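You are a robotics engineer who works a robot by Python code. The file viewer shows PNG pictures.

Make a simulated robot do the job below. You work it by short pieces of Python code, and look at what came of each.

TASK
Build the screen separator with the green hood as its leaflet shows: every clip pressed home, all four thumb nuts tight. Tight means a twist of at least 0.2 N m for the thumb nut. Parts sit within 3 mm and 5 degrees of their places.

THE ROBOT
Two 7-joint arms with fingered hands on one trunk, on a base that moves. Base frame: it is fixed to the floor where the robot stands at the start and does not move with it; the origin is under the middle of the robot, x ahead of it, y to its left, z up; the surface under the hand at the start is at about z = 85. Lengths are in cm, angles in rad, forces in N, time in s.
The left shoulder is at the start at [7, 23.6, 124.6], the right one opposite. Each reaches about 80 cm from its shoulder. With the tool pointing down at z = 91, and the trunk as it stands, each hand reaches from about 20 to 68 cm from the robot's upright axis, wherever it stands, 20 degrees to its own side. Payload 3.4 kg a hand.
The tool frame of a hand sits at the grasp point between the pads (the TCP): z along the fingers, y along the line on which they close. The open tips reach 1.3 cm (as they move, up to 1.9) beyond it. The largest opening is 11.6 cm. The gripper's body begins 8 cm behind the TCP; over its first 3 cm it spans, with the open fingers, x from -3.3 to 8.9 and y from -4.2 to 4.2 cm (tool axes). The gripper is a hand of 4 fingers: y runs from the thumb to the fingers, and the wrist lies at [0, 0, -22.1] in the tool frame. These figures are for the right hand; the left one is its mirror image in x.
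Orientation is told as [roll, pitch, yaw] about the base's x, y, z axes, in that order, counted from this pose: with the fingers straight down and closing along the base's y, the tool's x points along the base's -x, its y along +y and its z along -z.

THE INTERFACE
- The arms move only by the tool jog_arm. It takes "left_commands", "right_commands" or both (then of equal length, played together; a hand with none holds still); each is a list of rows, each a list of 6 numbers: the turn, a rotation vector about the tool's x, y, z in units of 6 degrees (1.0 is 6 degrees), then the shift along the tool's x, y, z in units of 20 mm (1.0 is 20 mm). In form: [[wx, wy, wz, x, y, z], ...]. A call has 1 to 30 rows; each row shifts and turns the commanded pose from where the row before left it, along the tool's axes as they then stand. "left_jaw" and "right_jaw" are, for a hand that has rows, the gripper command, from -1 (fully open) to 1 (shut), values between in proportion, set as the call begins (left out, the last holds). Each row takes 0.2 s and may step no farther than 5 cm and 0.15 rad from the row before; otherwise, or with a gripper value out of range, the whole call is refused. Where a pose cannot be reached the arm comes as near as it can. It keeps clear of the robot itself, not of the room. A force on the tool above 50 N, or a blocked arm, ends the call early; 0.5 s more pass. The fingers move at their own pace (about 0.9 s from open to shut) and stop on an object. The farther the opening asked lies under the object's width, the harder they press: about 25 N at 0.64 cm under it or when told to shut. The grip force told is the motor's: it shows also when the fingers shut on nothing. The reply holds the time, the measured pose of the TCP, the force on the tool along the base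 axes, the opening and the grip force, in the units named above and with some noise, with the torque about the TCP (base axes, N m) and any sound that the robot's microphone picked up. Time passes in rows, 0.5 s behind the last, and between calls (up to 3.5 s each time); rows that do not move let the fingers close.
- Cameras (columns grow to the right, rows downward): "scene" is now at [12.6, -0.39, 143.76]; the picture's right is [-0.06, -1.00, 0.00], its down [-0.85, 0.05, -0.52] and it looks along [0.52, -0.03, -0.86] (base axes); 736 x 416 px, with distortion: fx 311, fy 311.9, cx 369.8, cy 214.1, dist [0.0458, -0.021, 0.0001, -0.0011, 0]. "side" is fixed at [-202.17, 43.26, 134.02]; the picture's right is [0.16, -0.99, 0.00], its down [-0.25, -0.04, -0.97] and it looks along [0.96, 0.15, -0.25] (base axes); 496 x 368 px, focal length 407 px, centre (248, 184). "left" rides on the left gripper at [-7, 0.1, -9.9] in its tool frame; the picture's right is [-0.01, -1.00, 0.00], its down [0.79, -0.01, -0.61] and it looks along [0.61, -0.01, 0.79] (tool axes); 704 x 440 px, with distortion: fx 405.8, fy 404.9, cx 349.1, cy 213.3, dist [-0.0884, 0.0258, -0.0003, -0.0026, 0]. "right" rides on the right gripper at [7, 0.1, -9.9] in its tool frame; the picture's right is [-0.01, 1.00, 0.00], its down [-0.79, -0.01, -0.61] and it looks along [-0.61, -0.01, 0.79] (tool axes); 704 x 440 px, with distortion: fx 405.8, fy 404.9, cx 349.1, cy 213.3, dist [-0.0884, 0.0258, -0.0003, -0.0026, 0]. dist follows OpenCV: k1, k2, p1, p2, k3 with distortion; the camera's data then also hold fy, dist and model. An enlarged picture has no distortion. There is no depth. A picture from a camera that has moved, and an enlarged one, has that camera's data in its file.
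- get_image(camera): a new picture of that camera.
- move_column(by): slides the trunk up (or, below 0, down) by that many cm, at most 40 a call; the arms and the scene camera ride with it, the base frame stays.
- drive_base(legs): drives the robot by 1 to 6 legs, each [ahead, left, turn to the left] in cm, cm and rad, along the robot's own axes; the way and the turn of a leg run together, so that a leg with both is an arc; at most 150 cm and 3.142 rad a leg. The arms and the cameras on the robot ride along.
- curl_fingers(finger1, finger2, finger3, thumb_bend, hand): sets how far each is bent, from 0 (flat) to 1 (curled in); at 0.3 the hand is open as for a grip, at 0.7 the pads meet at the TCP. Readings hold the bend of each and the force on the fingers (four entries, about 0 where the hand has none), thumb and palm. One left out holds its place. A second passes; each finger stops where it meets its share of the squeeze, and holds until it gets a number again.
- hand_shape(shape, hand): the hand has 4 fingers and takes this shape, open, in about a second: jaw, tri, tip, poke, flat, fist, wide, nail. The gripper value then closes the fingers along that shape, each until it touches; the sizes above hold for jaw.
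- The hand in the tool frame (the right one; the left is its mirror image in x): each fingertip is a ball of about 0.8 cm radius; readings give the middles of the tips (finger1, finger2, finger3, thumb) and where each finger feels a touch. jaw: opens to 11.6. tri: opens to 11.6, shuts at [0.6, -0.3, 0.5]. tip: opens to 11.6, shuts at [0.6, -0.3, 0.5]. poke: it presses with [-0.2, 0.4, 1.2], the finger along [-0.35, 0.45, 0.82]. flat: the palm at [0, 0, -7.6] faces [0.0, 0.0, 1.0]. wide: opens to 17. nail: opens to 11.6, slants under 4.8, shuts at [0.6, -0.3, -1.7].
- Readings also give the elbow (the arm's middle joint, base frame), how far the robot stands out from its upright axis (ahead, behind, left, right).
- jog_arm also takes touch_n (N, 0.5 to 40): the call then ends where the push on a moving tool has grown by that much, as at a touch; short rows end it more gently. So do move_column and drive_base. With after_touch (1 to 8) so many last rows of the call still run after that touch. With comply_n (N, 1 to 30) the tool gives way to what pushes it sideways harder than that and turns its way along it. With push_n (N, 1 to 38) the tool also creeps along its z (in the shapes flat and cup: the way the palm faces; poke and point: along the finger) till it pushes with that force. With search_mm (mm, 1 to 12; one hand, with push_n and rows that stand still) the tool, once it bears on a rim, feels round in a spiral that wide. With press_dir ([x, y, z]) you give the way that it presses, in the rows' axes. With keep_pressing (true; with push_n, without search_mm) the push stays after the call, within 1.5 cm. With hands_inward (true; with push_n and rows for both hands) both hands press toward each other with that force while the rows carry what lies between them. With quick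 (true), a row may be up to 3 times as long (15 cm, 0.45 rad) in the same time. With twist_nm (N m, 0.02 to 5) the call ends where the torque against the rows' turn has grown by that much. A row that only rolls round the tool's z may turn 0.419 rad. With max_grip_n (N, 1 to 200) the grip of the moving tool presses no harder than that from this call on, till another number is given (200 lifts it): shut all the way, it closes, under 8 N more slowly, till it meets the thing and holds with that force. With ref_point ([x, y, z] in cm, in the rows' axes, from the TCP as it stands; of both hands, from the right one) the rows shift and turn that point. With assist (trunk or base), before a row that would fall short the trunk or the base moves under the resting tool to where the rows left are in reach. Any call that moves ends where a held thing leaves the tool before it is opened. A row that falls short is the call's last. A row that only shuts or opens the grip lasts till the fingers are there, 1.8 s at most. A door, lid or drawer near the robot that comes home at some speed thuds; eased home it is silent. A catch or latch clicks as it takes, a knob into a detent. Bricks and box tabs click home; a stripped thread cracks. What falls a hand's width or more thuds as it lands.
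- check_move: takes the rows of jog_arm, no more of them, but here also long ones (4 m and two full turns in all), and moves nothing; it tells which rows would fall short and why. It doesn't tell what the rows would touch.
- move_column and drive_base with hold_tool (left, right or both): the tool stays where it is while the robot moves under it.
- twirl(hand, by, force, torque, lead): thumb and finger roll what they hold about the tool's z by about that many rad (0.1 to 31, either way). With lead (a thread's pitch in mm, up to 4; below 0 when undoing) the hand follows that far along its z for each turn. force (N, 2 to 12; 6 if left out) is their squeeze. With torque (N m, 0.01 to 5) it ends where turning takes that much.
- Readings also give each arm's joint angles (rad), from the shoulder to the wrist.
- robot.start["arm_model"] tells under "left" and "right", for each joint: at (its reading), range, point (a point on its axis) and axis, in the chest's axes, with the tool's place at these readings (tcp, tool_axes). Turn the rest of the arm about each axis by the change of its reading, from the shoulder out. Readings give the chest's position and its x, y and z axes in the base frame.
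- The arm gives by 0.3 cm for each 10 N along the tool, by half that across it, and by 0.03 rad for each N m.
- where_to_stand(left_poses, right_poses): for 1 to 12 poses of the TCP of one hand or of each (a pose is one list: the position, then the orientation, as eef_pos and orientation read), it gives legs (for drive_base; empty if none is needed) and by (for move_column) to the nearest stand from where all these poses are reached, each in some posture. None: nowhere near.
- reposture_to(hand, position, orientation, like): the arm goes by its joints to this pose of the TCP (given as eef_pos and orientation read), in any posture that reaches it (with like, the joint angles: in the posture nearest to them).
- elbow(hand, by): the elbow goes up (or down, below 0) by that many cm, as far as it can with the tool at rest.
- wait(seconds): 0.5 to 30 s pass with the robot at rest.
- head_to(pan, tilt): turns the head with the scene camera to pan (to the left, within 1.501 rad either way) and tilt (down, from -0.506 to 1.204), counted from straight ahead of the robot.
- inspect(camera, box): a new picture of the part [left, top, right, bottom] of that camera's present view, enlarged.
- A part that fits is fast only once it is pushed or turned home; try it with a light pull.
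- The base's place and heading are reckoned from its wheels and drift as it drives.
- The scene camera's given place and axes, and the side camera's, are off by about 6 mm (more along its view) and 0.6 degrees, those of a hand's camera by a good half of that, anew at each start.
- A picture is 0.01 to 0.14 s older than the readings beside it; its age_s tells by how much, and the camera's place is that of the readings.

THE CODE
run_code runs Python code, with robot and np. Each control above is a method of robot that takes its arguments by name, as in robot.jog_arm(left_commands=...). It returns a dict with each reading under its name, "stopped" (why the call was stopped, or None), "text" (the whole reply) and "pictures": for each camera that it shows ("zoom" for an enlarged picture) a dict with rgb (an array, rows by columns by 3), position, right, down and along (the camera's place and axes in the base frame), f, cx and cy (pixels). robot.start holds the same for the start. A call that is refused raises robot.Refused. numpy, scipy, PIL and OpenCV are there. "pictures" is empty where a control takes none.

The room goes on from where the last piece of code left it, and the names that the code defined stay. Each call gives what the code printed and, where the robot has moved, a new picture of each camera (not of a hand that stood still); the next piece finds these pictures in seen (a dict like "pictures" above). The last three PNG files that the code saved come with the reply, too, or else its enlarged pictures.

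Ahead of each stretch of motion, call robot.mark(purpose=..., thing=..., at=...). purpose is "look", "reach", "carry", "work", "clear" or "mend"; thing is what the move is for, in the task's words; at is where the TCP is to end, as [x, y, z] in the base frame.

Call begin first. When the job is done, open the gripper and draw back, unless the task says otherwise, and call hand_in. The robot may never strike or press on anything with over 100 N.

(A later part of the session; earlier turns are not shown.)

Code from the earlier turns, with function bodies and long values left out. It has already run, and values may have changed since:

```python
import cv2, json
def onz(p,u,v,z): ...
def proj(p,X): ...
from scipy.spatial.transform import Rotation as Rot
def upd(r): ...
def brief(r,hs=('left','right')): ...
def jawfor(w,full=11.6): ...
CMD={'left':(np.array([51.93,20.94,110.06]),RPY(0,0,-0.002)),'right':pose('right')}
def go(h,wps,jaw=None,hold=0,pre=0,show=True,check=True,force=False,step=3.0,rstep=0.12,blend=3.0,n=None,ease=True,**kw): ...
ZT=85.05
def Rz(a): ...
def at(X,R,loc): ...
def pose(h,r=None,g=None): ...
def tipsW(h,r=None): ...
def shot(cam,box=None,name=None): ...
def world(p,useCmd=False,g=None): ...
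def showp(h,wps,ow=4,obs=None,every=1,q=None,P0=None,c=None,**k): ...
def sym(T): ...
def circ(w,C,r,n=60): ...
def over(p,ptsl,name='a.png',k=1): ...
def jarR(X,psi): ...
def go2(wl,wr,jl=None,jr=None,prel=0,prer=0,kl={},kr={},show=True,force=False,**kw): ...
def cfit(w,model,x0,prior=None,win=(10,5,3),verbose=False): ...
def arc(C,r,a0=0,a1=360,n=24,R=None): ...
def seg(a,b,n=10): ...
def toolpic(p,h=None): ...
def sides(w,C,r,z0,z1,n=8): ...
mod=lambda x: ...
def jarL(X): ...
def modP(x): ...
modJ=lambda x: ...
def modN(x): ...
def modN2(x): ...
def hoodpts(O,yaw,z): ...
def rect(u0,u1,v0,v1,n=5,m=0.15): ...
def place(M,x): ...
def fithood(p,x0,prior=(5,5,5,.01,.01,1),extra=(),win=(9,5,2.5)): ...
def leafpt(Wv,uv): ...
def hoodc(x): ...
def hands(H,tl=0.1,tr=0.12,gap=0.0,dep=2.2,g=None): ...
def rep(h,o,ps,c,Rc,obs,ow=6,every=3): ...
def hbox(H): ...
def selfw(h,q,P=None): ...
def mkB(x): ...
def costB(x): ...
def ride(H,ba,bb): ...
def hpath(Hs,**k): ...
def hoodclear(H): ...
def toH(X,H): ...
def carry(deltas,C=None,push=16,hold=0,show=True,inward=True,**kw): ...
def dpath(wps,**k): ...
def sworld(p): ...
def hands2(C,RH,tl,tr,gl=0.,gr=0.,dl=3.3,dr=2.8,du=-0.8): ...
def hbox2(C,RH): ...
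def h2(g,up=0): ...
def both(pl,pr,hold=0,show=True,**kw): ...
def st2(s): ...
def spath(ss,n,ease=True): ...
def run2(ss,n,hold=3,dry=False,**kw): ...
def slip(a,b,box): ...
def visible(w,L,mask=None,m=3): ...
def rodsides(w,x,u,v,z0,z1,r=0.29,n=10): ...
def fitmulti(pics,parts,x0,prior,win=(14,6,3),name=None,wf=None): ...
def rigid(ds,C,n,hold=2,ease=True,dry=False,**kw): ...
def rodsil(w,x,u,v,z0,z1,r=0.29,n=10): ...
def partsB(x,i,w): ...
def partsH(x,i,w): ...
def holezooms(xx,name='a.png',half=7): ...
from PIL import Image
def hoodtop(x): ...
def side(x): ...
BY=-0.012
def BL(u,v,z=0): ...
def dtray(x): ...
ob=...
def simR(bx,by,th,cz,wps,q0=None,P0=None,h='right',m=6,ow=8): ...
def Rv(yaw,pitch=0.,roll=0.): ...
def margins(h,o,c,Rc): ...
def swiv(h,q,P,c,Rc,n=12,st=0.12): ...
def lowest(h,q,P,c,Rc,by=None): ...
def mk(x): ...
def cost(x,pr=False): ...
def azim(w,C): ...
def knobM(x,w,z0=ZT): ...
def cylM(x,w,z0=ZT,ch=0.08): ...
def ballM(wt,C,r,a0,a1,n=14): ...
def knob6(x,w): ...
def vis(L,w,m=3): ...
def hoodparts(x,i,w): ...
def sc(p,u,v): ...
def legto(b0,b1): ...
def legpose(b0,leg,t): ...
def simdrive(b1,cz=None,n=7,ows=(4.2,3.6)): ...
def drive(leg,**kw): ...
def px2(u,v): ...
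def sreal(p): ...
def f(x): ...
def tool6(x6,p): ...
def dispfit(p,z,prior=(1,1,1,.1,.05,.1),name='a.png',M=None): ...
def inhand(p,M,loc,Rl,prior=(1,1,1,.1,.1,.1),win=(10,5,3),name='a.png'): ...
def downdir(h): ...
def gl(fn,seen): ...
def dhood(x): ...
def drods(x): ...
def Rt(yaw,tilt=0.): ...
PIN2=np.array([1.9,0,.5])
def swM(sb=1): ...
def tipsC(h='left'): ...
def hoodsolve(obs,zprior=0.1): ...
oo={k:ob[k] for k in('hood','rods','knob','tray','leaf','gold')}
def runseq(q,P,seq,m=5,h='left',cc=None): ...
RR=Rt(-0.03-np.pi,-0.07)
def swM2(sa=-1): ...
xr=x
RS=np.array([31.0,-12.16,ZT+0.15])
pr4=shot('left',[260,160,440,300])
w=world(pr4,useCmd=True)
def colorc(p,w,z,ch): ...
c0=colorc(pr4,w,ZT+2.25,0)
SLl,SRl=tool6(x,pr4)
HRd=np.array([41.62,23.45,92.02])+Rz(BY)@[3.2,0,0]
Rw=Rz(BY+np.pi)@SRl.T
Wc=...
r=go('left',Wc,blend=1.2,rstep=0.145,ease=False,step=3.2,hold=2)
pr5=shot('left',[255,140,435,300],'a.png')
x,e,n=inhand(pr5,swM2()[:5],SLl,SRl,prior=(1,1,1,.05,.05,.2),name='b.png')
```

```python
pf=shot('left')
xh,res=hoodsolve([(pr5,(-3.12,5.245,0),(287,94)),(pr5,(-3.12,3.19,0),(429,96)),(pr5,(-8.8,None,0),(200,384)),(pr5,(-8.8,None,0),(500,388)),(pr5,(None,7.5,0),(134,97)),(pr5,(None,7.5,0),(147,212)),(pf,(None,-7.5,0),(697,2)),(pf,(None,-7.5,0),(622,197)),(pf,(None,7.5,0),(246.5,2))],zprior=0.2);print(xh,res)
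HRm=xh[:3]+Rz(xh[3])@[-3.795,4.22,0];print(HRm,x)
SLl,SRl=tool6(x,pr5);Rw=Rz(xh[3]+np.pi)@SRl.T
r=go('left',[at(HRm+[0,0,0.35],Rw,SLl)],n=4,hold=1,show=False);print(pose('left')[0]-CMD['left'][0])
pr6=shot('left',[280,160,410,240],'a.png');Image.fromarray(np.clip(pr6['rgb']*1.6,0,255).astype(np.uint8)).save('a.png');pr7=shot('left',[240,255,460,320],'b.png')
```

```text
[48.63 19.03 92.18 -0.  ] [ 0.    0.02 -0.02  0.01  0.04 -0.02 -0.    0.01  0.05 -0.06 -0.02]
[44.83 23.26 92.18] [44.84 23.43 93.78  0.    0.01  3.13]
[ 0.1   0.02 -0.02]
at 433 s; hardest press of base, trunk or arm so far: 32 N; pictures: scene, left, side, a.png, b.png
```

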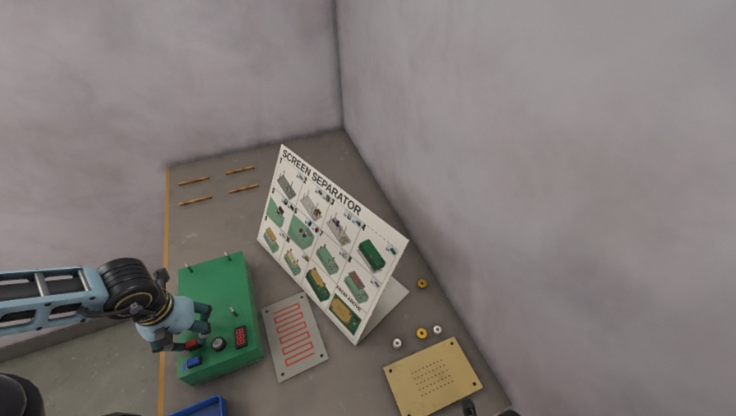

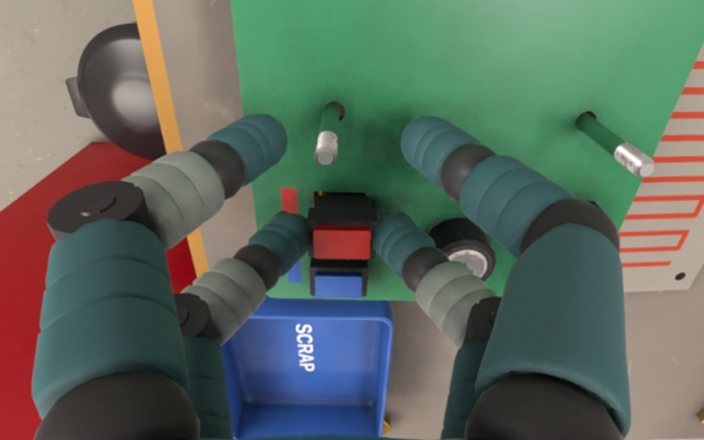

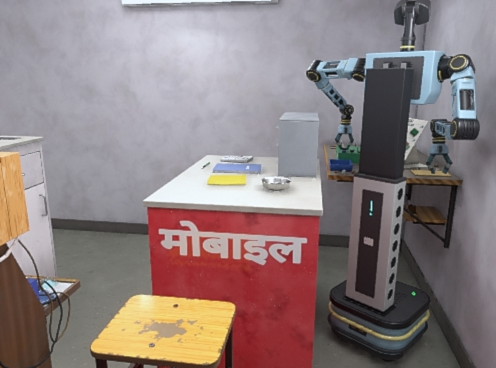

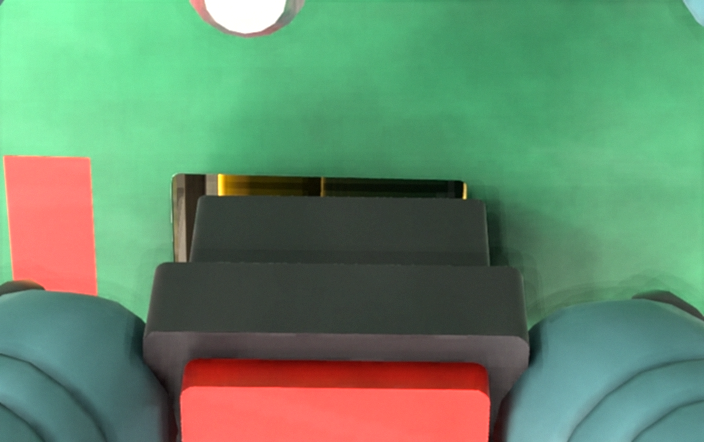

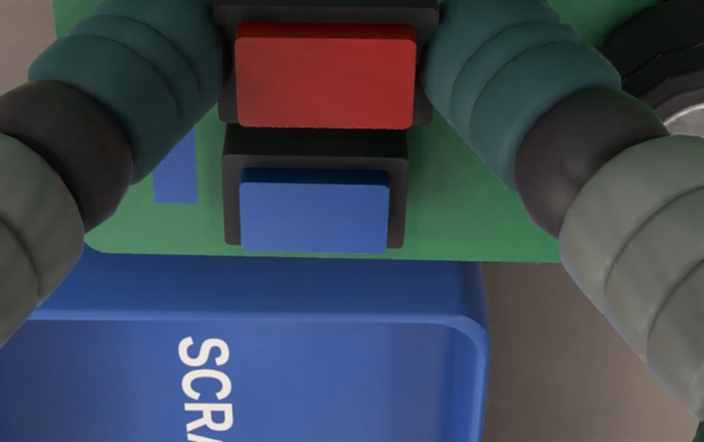

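```python
pf=shot('left')
xh,res=hoodsolve([(pr6,(-3.12,5.245,0),(171,173)),(pr6,(-3.12,3.19,0),(467,181)),(pr7,(-8.8,None,0),(110,252.5)),(pr7,(-8.8,None,0),(550,263)),(pf,(None,-7.5,0),(703,40)),(pf,(None,-7.5,0),(622,224)),(pf,(None,7.5,0),(230.5,2)),(pf,(None,7.5,0),(243.5,115))],zprior=0.2);print(xh,res)
HRm=xh[:3]+Rz(xh[3])@[-3.795,4.22,0];w=world(pr6,useCmd=True);zb=(CMD['left'][0]+CMD['left'][1]@SLl)
print(HRm,zb,'hole edge',onz(w,171,173,xh[2]),onz(w,467,181,xh[2]),'body',onz(w,198,195,zb[2]),onz(w,485,200,zb[2]))
```

```text
[48.35 19.17 92.   -0.01] [ 0.02  0.01  0.01 -0.01  0.01 -0.04  0.03 -0.02 -0.   -0.01]
[44.59 23.43 92.  ] [44.83 23.26 92.53] hole edge [45.3  24.45 92.  ] [45.27 22.38 92.  ] body [45.45 24.22 92.53] [45.44 22.28 92.53]
at 433 s; hardest press of base, trunk or arm so far: 32 N; pictures: none, as the robot has not moved
```

```python
Rw=Rz(-0.008)@Rw;T=np.array([44.635,23.41,92.0])
robot.mark(purpose='work',thing='red switch',at=[float(v) for v in at(T+[0,0,-1.06],Rw,SLl)[0]])
r=go('left',[at(T+[0,0,0.3],Rw,SLl),at(T+[0,0,-0.45],Rw,SLl)],n=7,ease=False,blend=0.01,touch_n=3)
p_,R_=pose('left');print('bottom',p_+R_@SLl)
pr6=shot('left',[270,160,420,300]);Image.fromarray(np.clip(pr6['rgb']*1.6,0,255).astype(np.uint8)).save('a.png')
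```

```text
t 434.2 stopped: stopped in row 5 (left hand): the force on the tool changed by as much as was asked; the commanded pose now lies on the row's line, as far along as the tool got | base [-1.53, 4.2, -0.649] chest z 138.6
  left pos [46.53, 22.66, 94.59] ori [0.0, -0.068, -0.021] F [-0.1, 0.4, 1.6] M [0.04, 0.02, 0.02] open 3.36 grip 5.4
    q [0.941, 1.691, -1.782, 2.063, -2.068, 0.789, -0.351] elbow [34.11, 41.29, 138.5] ff [0.0, 5.7, 5.9, 0.0, 0.0, 0.0]
  >> left_touch: [-, [1.87, 1.22, 0.59], [1.88, -1.22, 0.59], -]
  >> left joints allow a turn about the tool's z of: [2.618, -3.316]
  >> hardest press of base, trunk or arm so far: 32 N
  >> stops so far: 4
  >> stopped in row 5 (left hand): the force on the tool changed by as much as was asked; the commanded pose now lies on the row's line, as far along as the tool got
bottom [44.59 23.2  92.29]
at 434 s; hardest press of base, trunk or arm so far: 32 N; pictures: scene, side, a.png
```

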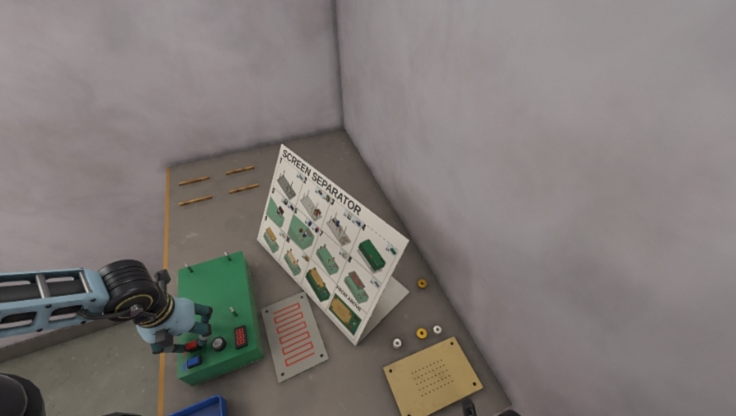

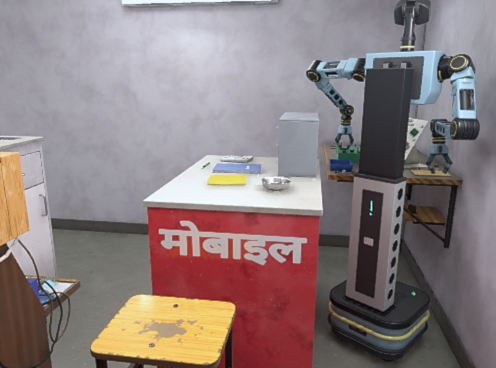

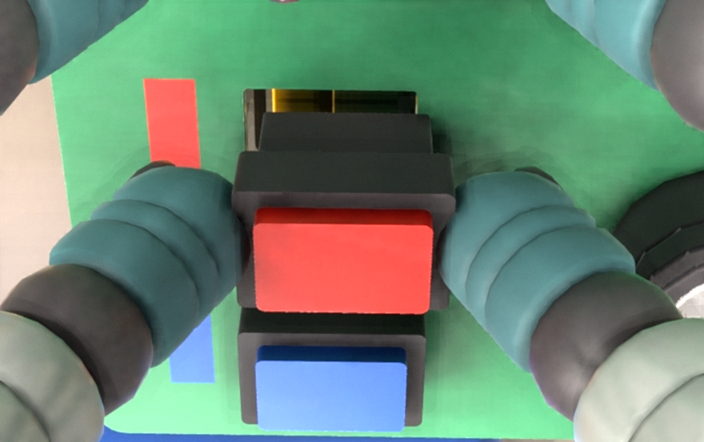

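```python
zb=(CMD['left'][0]+CMD['left'][1]@SLl);print(zb);w=world(pr6,useCmd=True)
for z in(92.1,92.2,92.3): print(z,'hole',onz(w,243,88,z),onz(w,418,91,z),'body',onz(w,262,112,z),onz(w,432,114,z))
```

```text
[44.59 23.37 92.24]
92.1 hole [45.44 24.55 92.1 ] [45.41 22.51 92.1 ] body [45.11 24.35 92.1 ] [45.1  22.34 92.1 ]
92.2 hole [45.5  24.54 92.2 ] [45.47 22.51 92.2 ] body [45.17 24.34 92.2 ] [45.16 22.34 92.2 ]
92.3 hole [45.55 24.53 92.3 ] [45.53 22.52 92.3 ] body [45.23 24.33 92.3 ] [45.22 22.35 92.3 ]
at 434 s; hardest press of base, trunk or arm so far: 32 N; pictures: none, as the robot has not moved
```

```python
p0,Rc_=CMD['left']
r=go('left',[(p0+[0.08,0.06,0.15],Rc_),(p0+[0.24,0.16,0.15],Rc_)],n=2,ease=False,blend=0.01,hold=1,show=False);print(r['left_force'],pose('left')[0]-CMD['left'][0])
pr6=shot('left',[280,160,410,240],'a.png');Image.fromarray(np.clip(pr6['rgb']*1.6,0,255).astype(np.uint8)).save('a.png')
```

```text
[-0.9, 0.3, -0.2] [ 0.07  0.13 -0.07]
at 435 s; hardest press of base, trunk or arm so far: 32 N; pictures: scene, left, side, a.png
```

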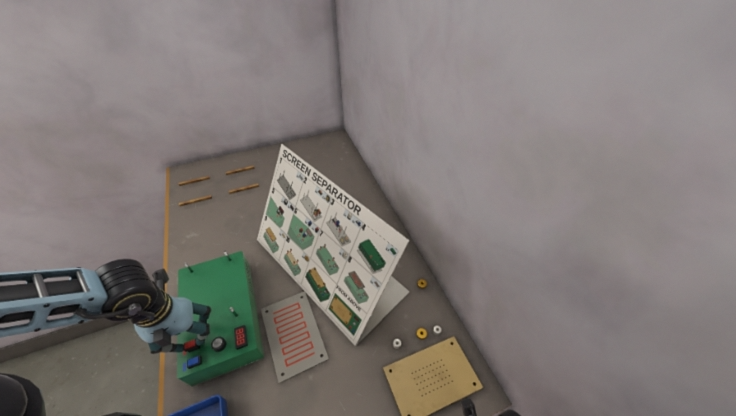

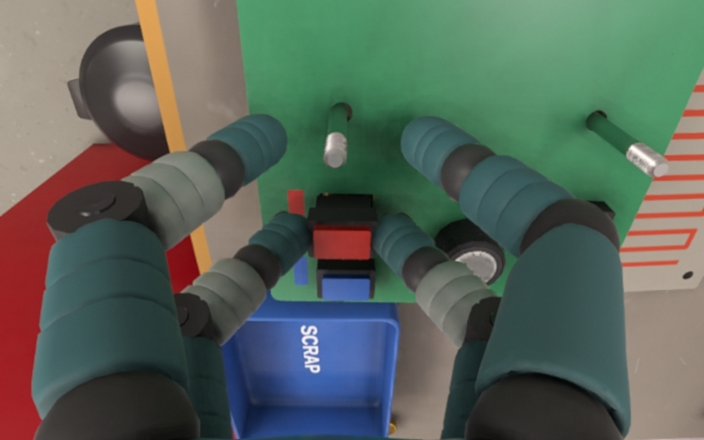

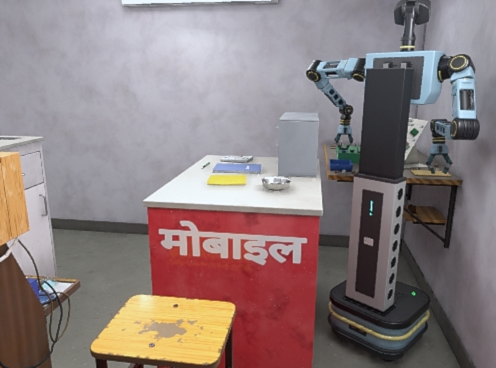

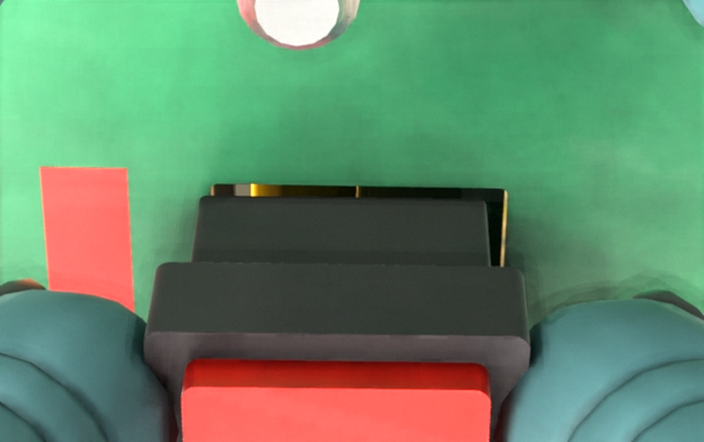

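```python
p0,Rc_=CMD['left']
r=go('left',[(p0+[0,-0.08,0],Rc_)],pre=1,n=4,ease=False,hold=3,push_n=2,press_dir=downdir('left'))
p_,R_=pose('left');print('bottom',p_+R_@SLl)
pr6=shot('left',[280,160,410,240],'a.png');Image.fromarray(np.clip(pr6['rgb']*1.6,0,255).astype(np.uint8)).save('a.png')
```

```text
t 437.1 stopped: None | base [-1.53, 4.2, -0.649] chest z 138.6
  left pos [46.82, 22.84, 94.35] ori [0.0, -0.068, -0.021] F [-0.5, 0.0, 1.3] M [-0.01, 0.02, 0.0] open 3.36 grip 5.7
    q [0.937, 1.686, -1.782, 2.049, -2.063, 0.78, -0.36] elbow [34.7, 41.17, 138.41] ff [0.1, 5.5, 5.4, 0.0, 0.0, 0.0]
  >> left_mean force: [-0.11, -0.01, 1.03]
  >> left_touch: [-, [1.92, 1.23, 0.62], [2.02, -1.24, 0.63], -]
  >> right_mean force: [0.0, 0.15, -0.19]
  >> left joints allow a turn about the tool's z of: [2.618, -3.316]
  >> hardest press of base, trunk or arm so far: 32 N
  >> stops so far: 4
bottom [44.87 23.39 92.05]
at 437 s; hardest press of base, trunk or arm so far: 32 N; pictures: scene, side, a.png
```

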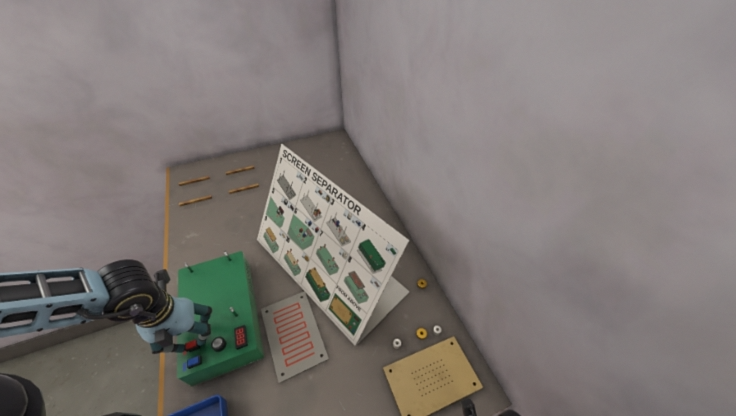

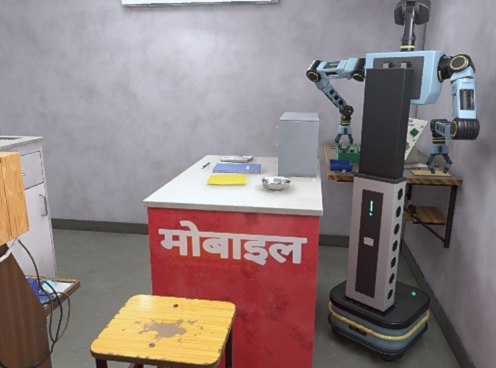

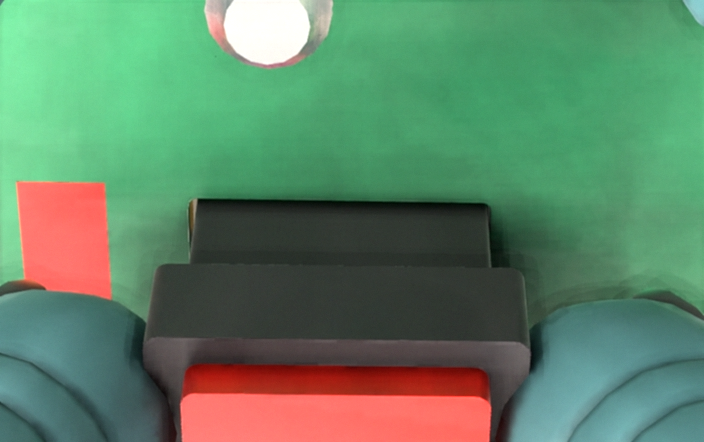

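```python
p0,Rc_=CMD['left']
r=go('left',[(p0+[-0.02,0.02,-0.45],Rc_)],n=4,ease=False,touch_n=3.5)
p_,R_=pose('left');print('bottom',p_+R_@SLl)
pr6=shot('left',[270,160,420,300]);Image.fromarray(np.clip(pr6['rgb']*1.6,0,255).astype(np.uint8)).save('a.png')
```

```text
t 438.3 stopped: None | base [-1.53, 4.2, -0.649] chest z 138.57
  left pos [46.65, 22.91, 94.05] ori [0.0, -0.068, -0.021] F [0.2, 0.2, 2.6] M [-0.02, 0.06, -0.01] open 3.36 grip 6.1
    q [0.932, 1.679, -1.785, 2.04, -2.066, 0.773, -0.356] elbow [34.75, 41.14, 138.38] ff [0.1, 5.4, 5.9, 0.0, 0.1, 0.1]
  >> left_touch: [-, [1.94, 1.19, 0.64], [1.97, -1.24, 0.55], -]
  >> left joints allow a turn about the tool's z of: [2.618, -3.316]
  >> hardest press of base, trunk or arm so far: 32 N
  >> stops so far: 4
    cmd [46.6  23.37 93.85] meas-cmd [-0.16  0.06  0.2 ] [ 0.07 -0.01  0.22]
bottom [44.7  23.46 91.75]
at 438 s; hardest press of base, trunk or arm so far: 32 N; pictures: scene, side, a.png
```

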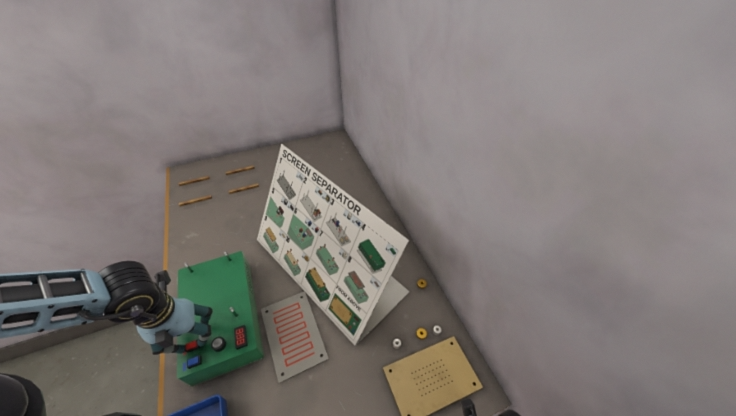

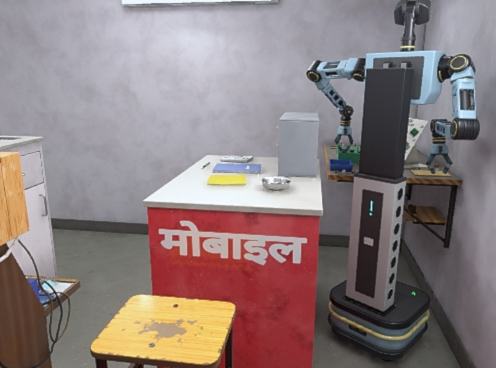

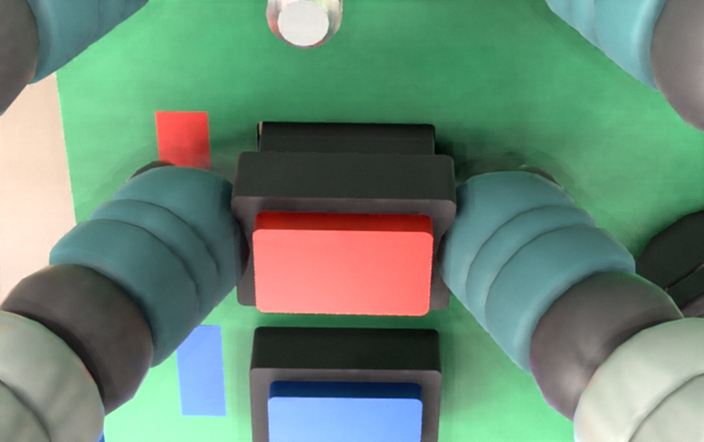

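```python
p0,Rc_=CMD['left']
r=go('left',[(p0+[0,0,0.15],Rc_)],jaw=jawfor(3.3),n=1,hold=1,show=False)
r=go('left',[(p0+[-0.05,0,2.1],Rc_)],n=3,show=False)
r=upd(robot.curl_fingers(finger2=0.7,finger3=0.7,hand='left'));print(r['left_fingertips'],r['left_finger forces'])
pr6=shot('left',[270,160,420,300],'a.png');w=world(pr6,useCmd=True);print(colorc(pr6,w,93.95,0),tipsC())
```

```text
[[-1.8, 2.45, 0.48], [1.93, 0.87, 0.56], [1.88, -0.93, 0.54], [-1.87, -2.44, 0.52]] [0.1, 0.0, 0.1, 0.0, 0.1, 0.0]
[45.02 23.39 93.95] [[48.4  25.81 95.59]
 [44.67 24.25 95.26]
 [44.7  22.45 95.29]
 [48.43 20.92 95.57]]
at 441 s; hardest press of base, trunk or arm so far: 32 N; pictures: scene, left, side, a.png
```

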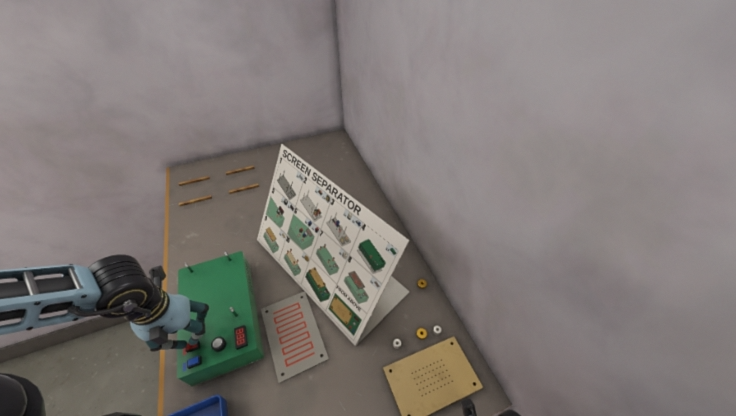

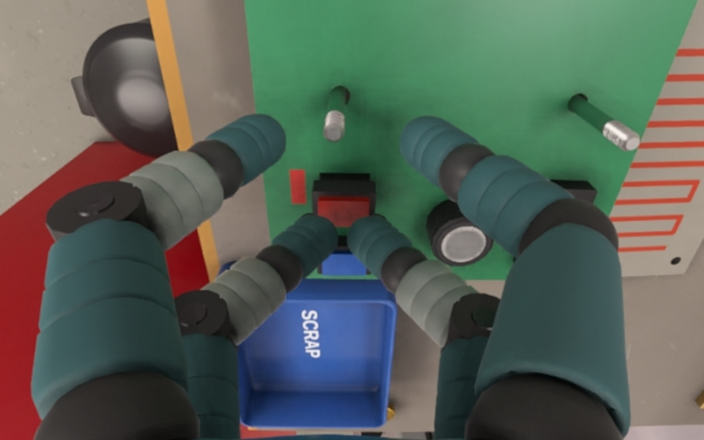

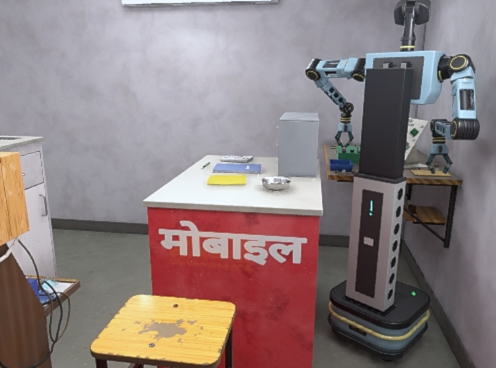

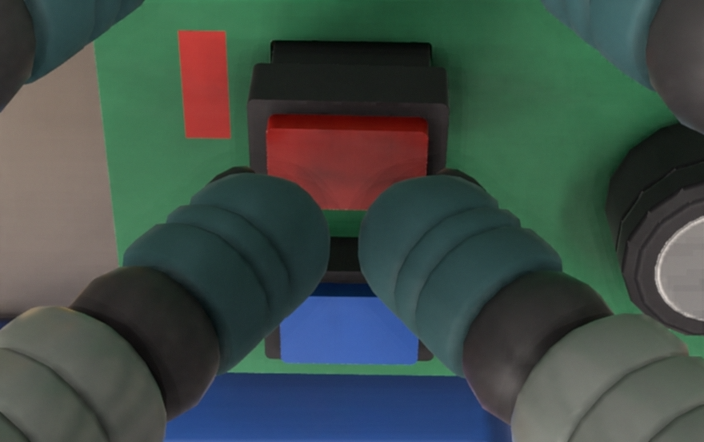

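```python
e_=onz(w,347,169,93.93);print(e_)
r=upd(robot.curl_fingers(finger2=0.735,finger3=0.735,hand='left'));print(r['left_fingertips'])
SW=np.array([e_[0],e_[1],93.93]);PT2=np.array([1.9,0,.48])
r=go('left',[at(SW+[0,0,0.95],Rc_,PT2),at(SW+[0,0,-0.75],Rc_,PT2)],n=10,ease=False,blend=0.01,touch_n=22)
print(tipsW('left'))
```

```text
[44.81 23.37 93.93]
[[-1.8, 2.45, 0.48], [1.78, 0.59, 0.26], [1.9, -0.7, 0.26], [-1.87, -2.44, 0.52]]
t 445.0 stopped: None | base [-1.53, 4.2, -0.649] chest z 138.63
  left pos [46.93, 22.78, 94.4] ori [0.001, -0.065, -0.021] F [1.7, 1.5, 18.2] M [0.01, 0.41, -0.03] open 3.36 grip 15.8
    q [0.925, 1.682, -1.763, 2.035, -2.037, 0.782, -0.382] elbow [34.47, 40.99, 138.19] ff [0.0, 17.1, 15.2, 0.0, 0.1, 0.1]
  >> left_touch: [-, [2.13, 0.34, 0.76], [2.13, -0.33, 0.75], -]
  >> left joints allow a turn about the tool's z of: [2.618, -3.316]
  >> heard: snap
  >> hardest press of base, trunk or arm so far: 32 N
  >> stops so far: 4
    cmd [46.67 23.36 93.79] meas-cmd [ 0.05 -0.06  0.61] [0.13 0.16 0.23]
[[48.56 25.75 94.04]
 [44.87 23.94 94.13]
 [44.88 22.83 94.1 ]
 [48.61 20.86 94.  ]]
at 445 s; hardest press of base, trunk or arm so far: 32 N; pictures: scene, left, side
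```

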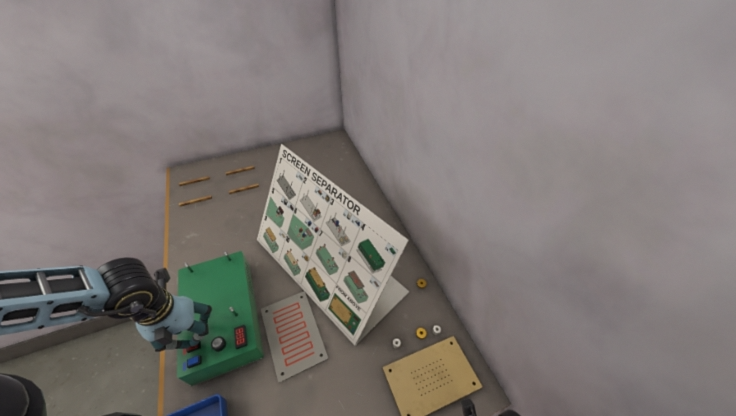

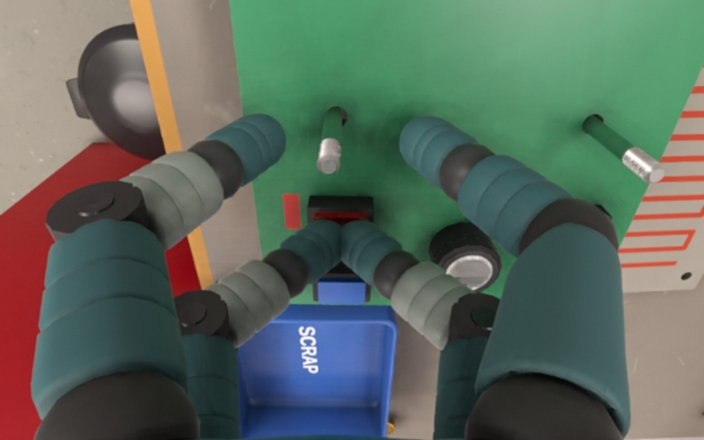

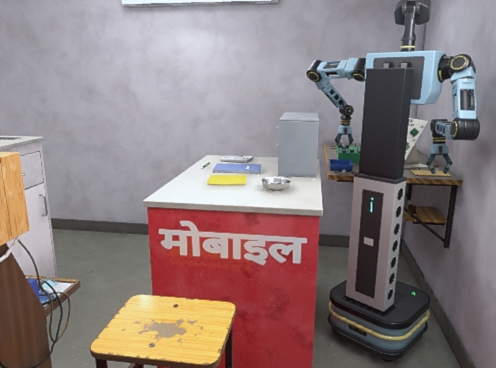

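```python
SA=np.array([31.15,-16.7,ZT]);RA=Rt(-1.0,-0.05)
W1=[(CMD['left'][0]+[0,0,4.0],CMD['left'][1]),(np.array([38,10,98.]),Rv(-0.4)),(np.array([29,-8,94.]),Rv(-0.9)),at(SA+[-0.3,0,5.0],RA,PIN2)]
q=showp('left',W1+[at(SA+[0,0,1.0],RA,PIN2)],ow=3.0,every=2,obs=oo,blend=2,step=3.5)
FR=BL(15.4,-4.4)
q=showp('left',[at(SA+[-0.5,0,5.0],RA,PIN2),(np.array([29.5,-8,95.]),RA),(np.array([42,7,99.]),RA),(np.array([58,12,100.]),RA),at(FR+[0,0,6.5],RA,PIN2),at(FR+[0,0,1.0],RA,PIN2)],ow=3.0,every=2,obs=oo,blend=2,step=3.5,q=q,P0=at(SA+[0,0,1.0],RA,PIN2))
```

```text
0 [46.7 23.4 95.6] [ 0.94  1.7  -1.75  2.06 -2.02  0.81 -0.4 ] el [ 33.  42. 139.] self 24.4 hood:2.2tip rods:0.9tip knob:1.4tip tray:10.0tip leaf:22.7j2 gold:36.3knu
2 [44.2 19.6 97.8] [ 0.96  1.69 -1.7   2.19 -2.05  0.93 -0.39] el [ 34.  42. 139.] self 20.9 hood:4.5tip rods:2.3tip knob:2.9tip tray:9.7tip leaf:21.4tip gold:33.1knu
4 [40.6 14.  97.9] [ 0.97  1.54 -1.69  2.27 -2.12  1.05 -0.33] el [ 36.  40. 136.] self 16.5 hood:4.6tip rods:4.5tip knob:3.6tip tray:8.6tip leaf:18.1tip gold:27.6j2
6 [37.1  8.3 97.6] [ 0.97  1.33 -1.69  2.29 -2.17  1.17 -0.29] el [ 39.  36. 133.] self 13.4 hood:4.9tip rods:8.6j2 knob:8.4j2 tray:10.2tip leaf:14.5tip gold:22.1j2
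8 [34.2  2.4 96.3] [ 0.97  1.07 -1.7   2.22 -2.22  1.25 -0.27] el [ 41.  30. 130.] self 12.5 hood:8.6j2 rods:13.3knu knob:13.2knu tray:14.0tip leaf:10.3tip gold:15.6tip
10 [31.3 -3.4 95. ] [ 0.98  0.81 -1.71  2.09 -2.23  1.31 -0.31] el [ 42.  23. 127.] self 12.6 hood:13.2knu rods:19.3knu knob:18.6knu tray:18.9j2 leaf:6.5cam gold:10.0tip
12 [29.4 -9.4 93.5] [ 0.98  0.57 -1.72  1.9  -2.21  1.32 -0.4 ] el [ 41.  17. 125.] self 13.6 hood:18.3knu rods:23.1elb knob:24.2knu tray:24.1knu leaf:2.7cam gold:6.7tip
14 [ 31.1 -15.5  91.5] [ 0.99  0.38 -1.7   1.61 -2.17  1.26 -0.55] el [ 40.  12. 124.] self 15.1 hood:23.0knu rods:22.7elb knob:24.4elb tray:29.0elb leaf:0.2knu gold:4.6tip
16 [ 32.1 -18.3  87.8] [ 0.95  0.26 -1.71  1.36 -2.17  1.16 -0.66] el [ 38.  10. 123.] self 13.0 hood:24.2elb rods:22.5elb knob:23.9elb tray:28.0elb leaf:1.6knu gold:1.2tip
17 [ 32.2 -18.3  86.6] [ 0.93  0.24 -1.72  1.31 -2.18  1.13 -0.68] el [ 37.   9. 122.] self 12.5 hood:23.8elb rods:22.3elb knob:23.7elb tray:27.7elb leaf:1.9pal gold:0.6tip
0 [ 31.9 -18.3  88.5] [ 0.96  0.27 -1.71  1.39 -2.17  1.18 -0.65] el [ 38.  10. 123.] self 13.2 hood:24.5elb rods:22.6elb knob:24.1elb tray:28.3elb leaf:1.5knu gold:1.8tip
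2 [ 30.8 -13.9  92.5] [ 1.    0.45 -1.71  1.72 -2.2   1.27 -0.53] el [ 41.  14. 124.] self 14.9 hood:21.8knu rods:22.9elb knob:24.6elb tray:28.3knu leaf:0.4knu gold:5.5tip
4 [30.1 -7.8 95. ] [ 1.02  0.66 -1.74  2.01 -2.25  1.31 -0.46] el [ 42.  19. 126.] self 13.1 hood:17.1knu rods:22.9knu knob:22.8knu tray:23.2knu leaf:4.2cam gold:8.3tip
6 [34.1 -2.5 96.5] [ 1.05  0.91 -1.75  2.14 -2.21  1.25 -0.58] el [ 43.  26. 129.] self 13.7 hood:12.0j2 rods:16.7knu knob:17.1knu tray:18.8tip leaf:6.9tip gold:12.5tip
8 [38.4  2.7 97.8] [ 1.09  1.15 -1.74  2.19 -2.15  1.18 -0.77] el [ 41.  31. 132.] self 15.1 hood:7.5tip rods:10.9knu knob:12.1j2 tray:15.4tip leaf:10.3tip gold:18.3tip
10 [43.2  7.3 99.1] [ 1.13  1.34 -1.73  2.16 -2.03  1.11 -1.  ] el [ 40.  35. 135.] self 18.8 hood:5.9tip rods:5.9j2 knob:8.1tip tray:14.7tip leaf:13.0tip gold:24.4tip
12 [49.7  9.4 99.5] [ 1.17  1.37 -1.7   1.97 -1.88  1.09 -1.26] el [ 39.  36. 135.] self 24.1 hood:6.1tip rods:3.6tip knob:9.2tip tray:17.0tip leaf:12.7tip gold:29.9j2
14 [56.3 11.5 99.9] [ 1.2   1.33 -1.67  1.72 -1.74  1.09 -1.5 ] el [ 40.  35. 135.] self 26.1 hood:6.5tip rods:5.8tip knob:11.8tip tray:21.2tip leaf:12.3tip gold:35.7knu
16 [63.  12.8 99.3] [ 1.21  1.2  -1.64  1.38 -1.61  1.1  -1.75] el [ 42.  32. 134.] self 25.2 hood:5.9tip rods:2.0tip knob:16.6j2 tray:26.3j2 leaf:10.9tip gold:41.0knu
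18 [64.8 13.1 94.8] [ 1.13  1.08 -1.66  1.15 -1.56  1.01 -1.86] el [ 42.  29. 132.] self 24.0 hood:1.5tip rods:1.2tip knob:16.4knu tray:26.0knu leaf:8.4tip gold:40.9knu
19 [64.8 13.1 93.6] [ 1.11  1.05 -1.66  1.11 -1.55  0.98 -1.88] el [ 42.  29. 131.] self 23.7 hood:0.3tip rods:1.2tip knob:16.1knu tray:25.6knu leaf:7.8tip gold:40.5knu
at 445 s; hardest press of base, trunk or arm so far: 32 N; pictures: none, as the robot has not moved
```

```python
RA=Rt(-1.5,-0.05)
W1=[(CMD['left'][0]+[0,0,4.0],CMD['left'][1]),(np.array([38,10,98.]),Rv(-0.5)),(np.array([28,-7,94.]),Rv(-1.2)),(np.array([27.5,-14,92.]),RA),at(SA+[-1.0,-0.3,4.3],RA,PIN2)]
q=showp('left',W1+[at(SA+[0,0,1.0],RA,PIN2)],ow=3.0,every=1,obs={k:ob[k] for k in('leaf','rods','wall')},blend=2,step=3.5)
```

```text
0 [46.7 23.4 95.6] [ 0.94  1.7  -1.75  2.06 -2.02  0.81 -0.4 ] el [ 33.  42. 139.] self 24.4 leaf:22.7j2 rods:0.9tip wall:51.1knu
1 [46.  22.3 97.7] [ 0.96  1.74 -1.71  2.13 -2.    0.87 -0.43] el [ 33.  42. 139.] self 23.3 leaf:23.0j2 rods:0.7tip wall:50.0knu
2 [44.2 19.6 97.8] [ 0.96  1.69 -1.7   2.19 -2.05  0.93 -0.42] el [ 33.  42. 139.] self 20.9 leaf:21.4tip rods:2.2tip wall:47.2knu
3 [42.4 16.8 97.9] [ 0.96  1.63 -1.7   2.24 -2.09  0.99 -0.41] el [ 35.  41. 138.] self 18.7 leaf:19.8tip rods:3.9tip wall:44.3knu
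4 [40.6 14.  97.9] [ 0.96  1.55 -1.69  2.27 -2.12  1.05 -0.4 ] el [ 36.  40. 136.] self 16.6 leaf:18.1tip rods:4.4tip wall:41.5knu
5 [38.8 11.2 98. ] [ 0.97  1.45 -1.69  2.29 -2.15  1.11 -0.4 ] el [ 38.  38. 135.] self 14.8 leaf:16.5tip rods:6.3j2 wall:38.7knu
6 [37.1  8.5 97.6] [ 0.97  1.34 -1.69  2.29 -2.17  1.16 -0.41] el [ 39.  36. 133.] self 13.4 leaf:14.8tip rods:8.5j2 wall:35.7cam
7 [35.5  5.7 97. ] [ 0.97  1.21 -1.7   2.27 -2.21  1.21 -0.42] el [ 40.  33. 131.] self 12.4 leaf:12.9tip rods:10.7knu wall:32.3cam
8 [33.8  2.9 96.3] [ 0.97  1.09 -1.71  2.24 -2.23  1.25 -0.45] el [ 41.  30. 130.] self 12.0 leaf:11.0tip rods:13.4knu wall:29.0cam
9 [32.2  0.2 95.7] [ 0.97  0.96 -1.72  2.19 -2.24  1.28 -0.48] el [ 42.  27. 128.] self 12.0 leaf:9.1cam rods:16.2knu wall:25.8cam
10 [30.6 -2.6 95. ] [ 0.98  0.83 -1.73  2.12 -2.25  1.31 -0.53] el [ 42.  24. 127.] self 11.9 leaf:7.0cam rods:18.9knu wall:22.6cam
11 [29.  -5.4 94.4] [ 0.98  0.7  -1.75  2.05 -2.24  1.32 -0.59] el [ 42.  21. 126.] self 12.1 leaf:5.8cam rods:21.8knu wall:19.4cam
12 [28.  -8.1 93.7] [ 0.99  0.59 -1.76  1.97 -2.23  1.32 -0.68] el [ 42.  18. 125.] self 12.6 leaf:4.9j2 rods:23.3elb wall:16.6cam
13 [ 27.7 -10.7  92.9] [ 1.    0.51 -1.76  1.87 -2.22  1.29 -0.79] el [ 41.  16. 125.] self 13.3 leaf:3.5knu rods:23.0elb wall:13.9cam
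14 [ 27.7 -13.3  92.2] [ 1.01  0.43 -1.77  1.77 -2.21  1.25 -0.91] el [ 40.  13. 124.] self 14.0 leaf:3.3knu rods:22.9elb wall:11.4cam
15 [ 28.6 -16.   91.2] [ 1.01  0.35 -1.76  1.63 -2.17  1.22 -1.01] el [ 40.  11. 124.] self 14.7 leaf:2.4knu rods:23.0elb wall:8.7cam
16 [ 30.1 -18.3  89.7] [ 1.    0.27 -1.75  1.46 -2.14  1.17 -1.09] el [ 39.  10. 124.] self 13.8 leaf:2.7knu rods:23.2elb wall:6.5cam
17 [ 30.9 -18.7  87.8] [ 0.97  0.24 -1.75  1.36 -2.13  1.13 -1.14] el [ 38.   9. 123.] self 13.0 leaf:2.8pal rods:22.9elb wall:6.1cam
18 [ 31.3 -18.6  86.6] [ 0.96  0.23 -1.76  1.32 -2.13  1.1  -1.16] el [ 38.   9. 123.] self 12.7 leaf:2.6pal rods:22.7elb wall:6.2cam
at 445 s; hardest press of base, trunk or arm so far: 32 N; pictures: none, as the robot has not moved
```

```python
W1[0]=(CMD['left'][0]+[0,0,5.0],CMD['left'][1])
robot.mark(purpose='reach',thing='white spacer',at=[float(v) for v in at(SA+[0,0,1.0],RA,PIN2)[0]])
r=go('left',W1,jaw=jawfor(3.0),blend=1.6,step=3.5,hold=2)
ps1=shot('left',[260,110,440,250],'a.png')
```

```text
t 450.0 stopped: None | base [-1.53, 4.2, -0.649] chest z 138.71
  left pos [29.99, -19.12, 90.03] ori [-0.003, -0.046, -1.513] F [-0.4, 0.8, -0.5] M [0.03, 0.01, -0.01] open 2.99 grip 0.0
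    q [1.005, 0.265, -1.74, 1.456, -2.129, 1.183, -1.091] elbow [39.04, 9.04, 123.81] ff [0.1, 0.0, 0.0, 0.0, 0.1, 0.0]
  >> left_mean force: [0.21, -0.14, -0.16]
  >> right_mean force: [0.08, 0.02, 0.01]
  >> left joints allow a turn about the tool's z of: [2.094, -4.538]
  >> hardest press of base, trunk or arm so far: 32 N
  >> stops so far: 4
    cmd [ 30.28 -18.87  89.94] meas-cmd [ 0.24 -0.02  0.09] [0.22 0.19 0.25]
at 450 s; hardest press of base, trunk or arm so far: 32 N; pictures: scene, left, side, a.png
```

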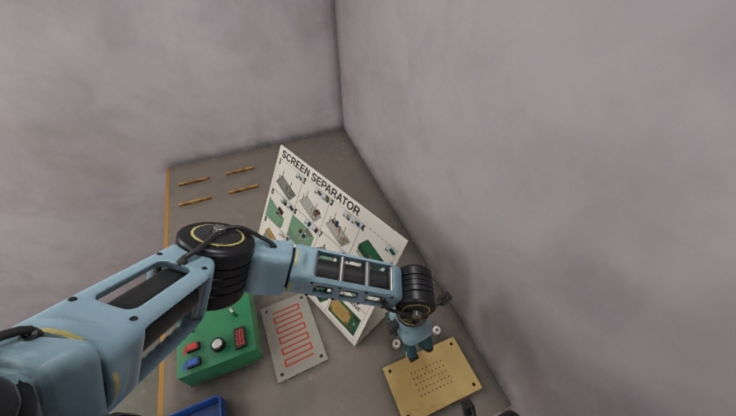

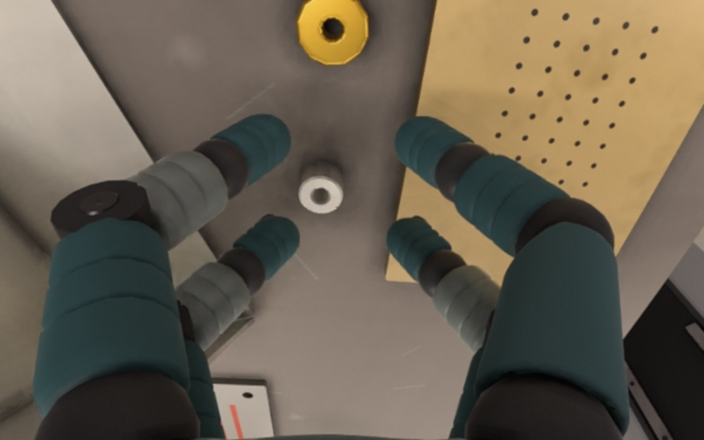

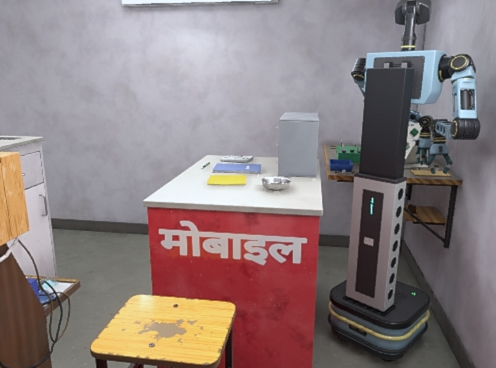

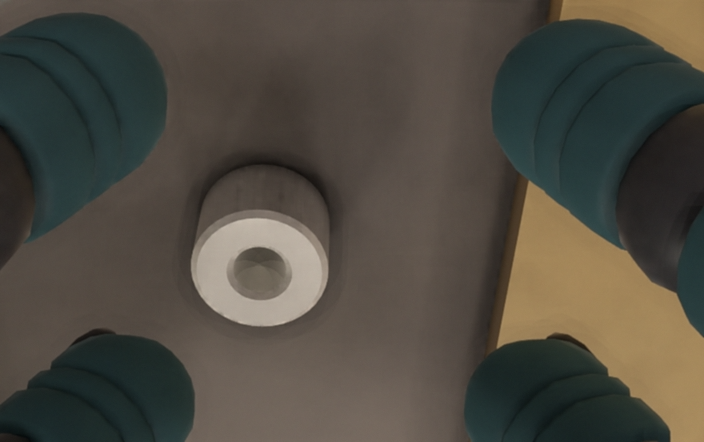

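```python
def spM(x,w,R=None):
    C=np.array(x[:3]);R=Rot.from_rotvec([x[3],x[4],0]).as_matrix() if len(x)>3 else np.eye(3);a=azim(w,C)
    return [arc(C+R@[0,0,1.32],0.415,0,345,20,R),arc(C+R@[0,0,1.32],0.81,a-50,a+50,10,R),arc(C+R@[0,0,1.29],0.845,a+145,a+215,8,R),arc(C+R@[0,0,.03],0.89,a-55,a+55,12,R)]
def brightc(p,w,z,near=None):
    a=np.asarray(p['rgb']).astype(float);g=a.min(2);m=g>0.5*(np.percentile(g,99.5)+np.median(g))
    n,lab,st,cen=cv2.connectedComponentsWithStats(m.astype(np.uint8));ks=[k for k in range(1,n) if st[k,4]>800]
    P=[onz(w,st[k,0]+st[k,2]/2,st[k,1]+st[k,3]/2,z) for k in ks];return P[int(np.argmin([np.linalg.norm(q[:2]-near[:2]) for q in P]))]
def spfit(p,near,useCmd=False,free=False,name='a.png'):
    w=world(p,useCmd=useCmd);c0=brightc(p,w,near[2]+1.32,near)
    x,e,n=cfit(w,lambda x:spM(x,w),[c0[0],c0[1],near[2],0,0],prior=np.array([1,1,.05,1,1]) if free else np.array([1,1,.03,.002,.002]),win=(8,4,2))
    if name: over(p,[proj(w,L) for L in spM(x,w)],name)
    return x,e
x,e=spfit(ps1,SA);print(x,e,spfit(ps1,SA,True,name=None))
SA=np.array([x[0],x[1],ZT])
r=go('left',[at(SA+[0,0,2.6],RA,PIN2),at(SA+[0,0,1.08],RA,PIN2)],n=6,blend=0.7,hold=1)
ps2=shot('left',[260,160,440,300]);x,e=spfit(ps2,SA,True,name='b.png');print(x,e,tipsC()-x[:3])
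```

```text
[ 31.3  -16.83  85.21   0.    -0.  ] 0.28 (array([ 31.09, -16.83,  85.12,  -0.  ,  -0.  ]), 0.26)
t 451.7 stopped: None | base [-1.53, 4.2, -0.649] chest z 138.71
  left pos [31.12, -18.89, 86.69] ori [-0.003, -0.046, -1.513] F [0.0, -0.2, 0.6] M [-0.01, 0.0, -0.03] open 2.99 grip 0.1
    q [0.958, 0.236, -1.758, 1.328, -2.136, 1.105, -1.152] elbow [38.17, 8.75, 122.83] ff [0.0, 0.0, 0.0, 0.0, 0.0, 0.0]
  >> left joints allow a turn about the tool's z of: [1.92, -4.538]
  >> hardest press of base, trunk or arm so far: 32 N
  >> stops so far: 4
    cmd [ 31.43 -18.7   86.72] meas-cmd [ 0.21  0.06 -0.03] [0.22 0.19 0.25]
[ 31.25 -16.83  85.16  -0.    -0.  ] 0.31 [[ 2.63 -3.61  1.3 ]
 [ 2.39  0.14  1.13]
 [-2.21 -0.18  0.96]
 [-1.97 -3.88  1.19]]
at 452 s; hardest press of base, trunk or arm so far: 32 N; pictures: scene, left, side, a.png, b.png
```

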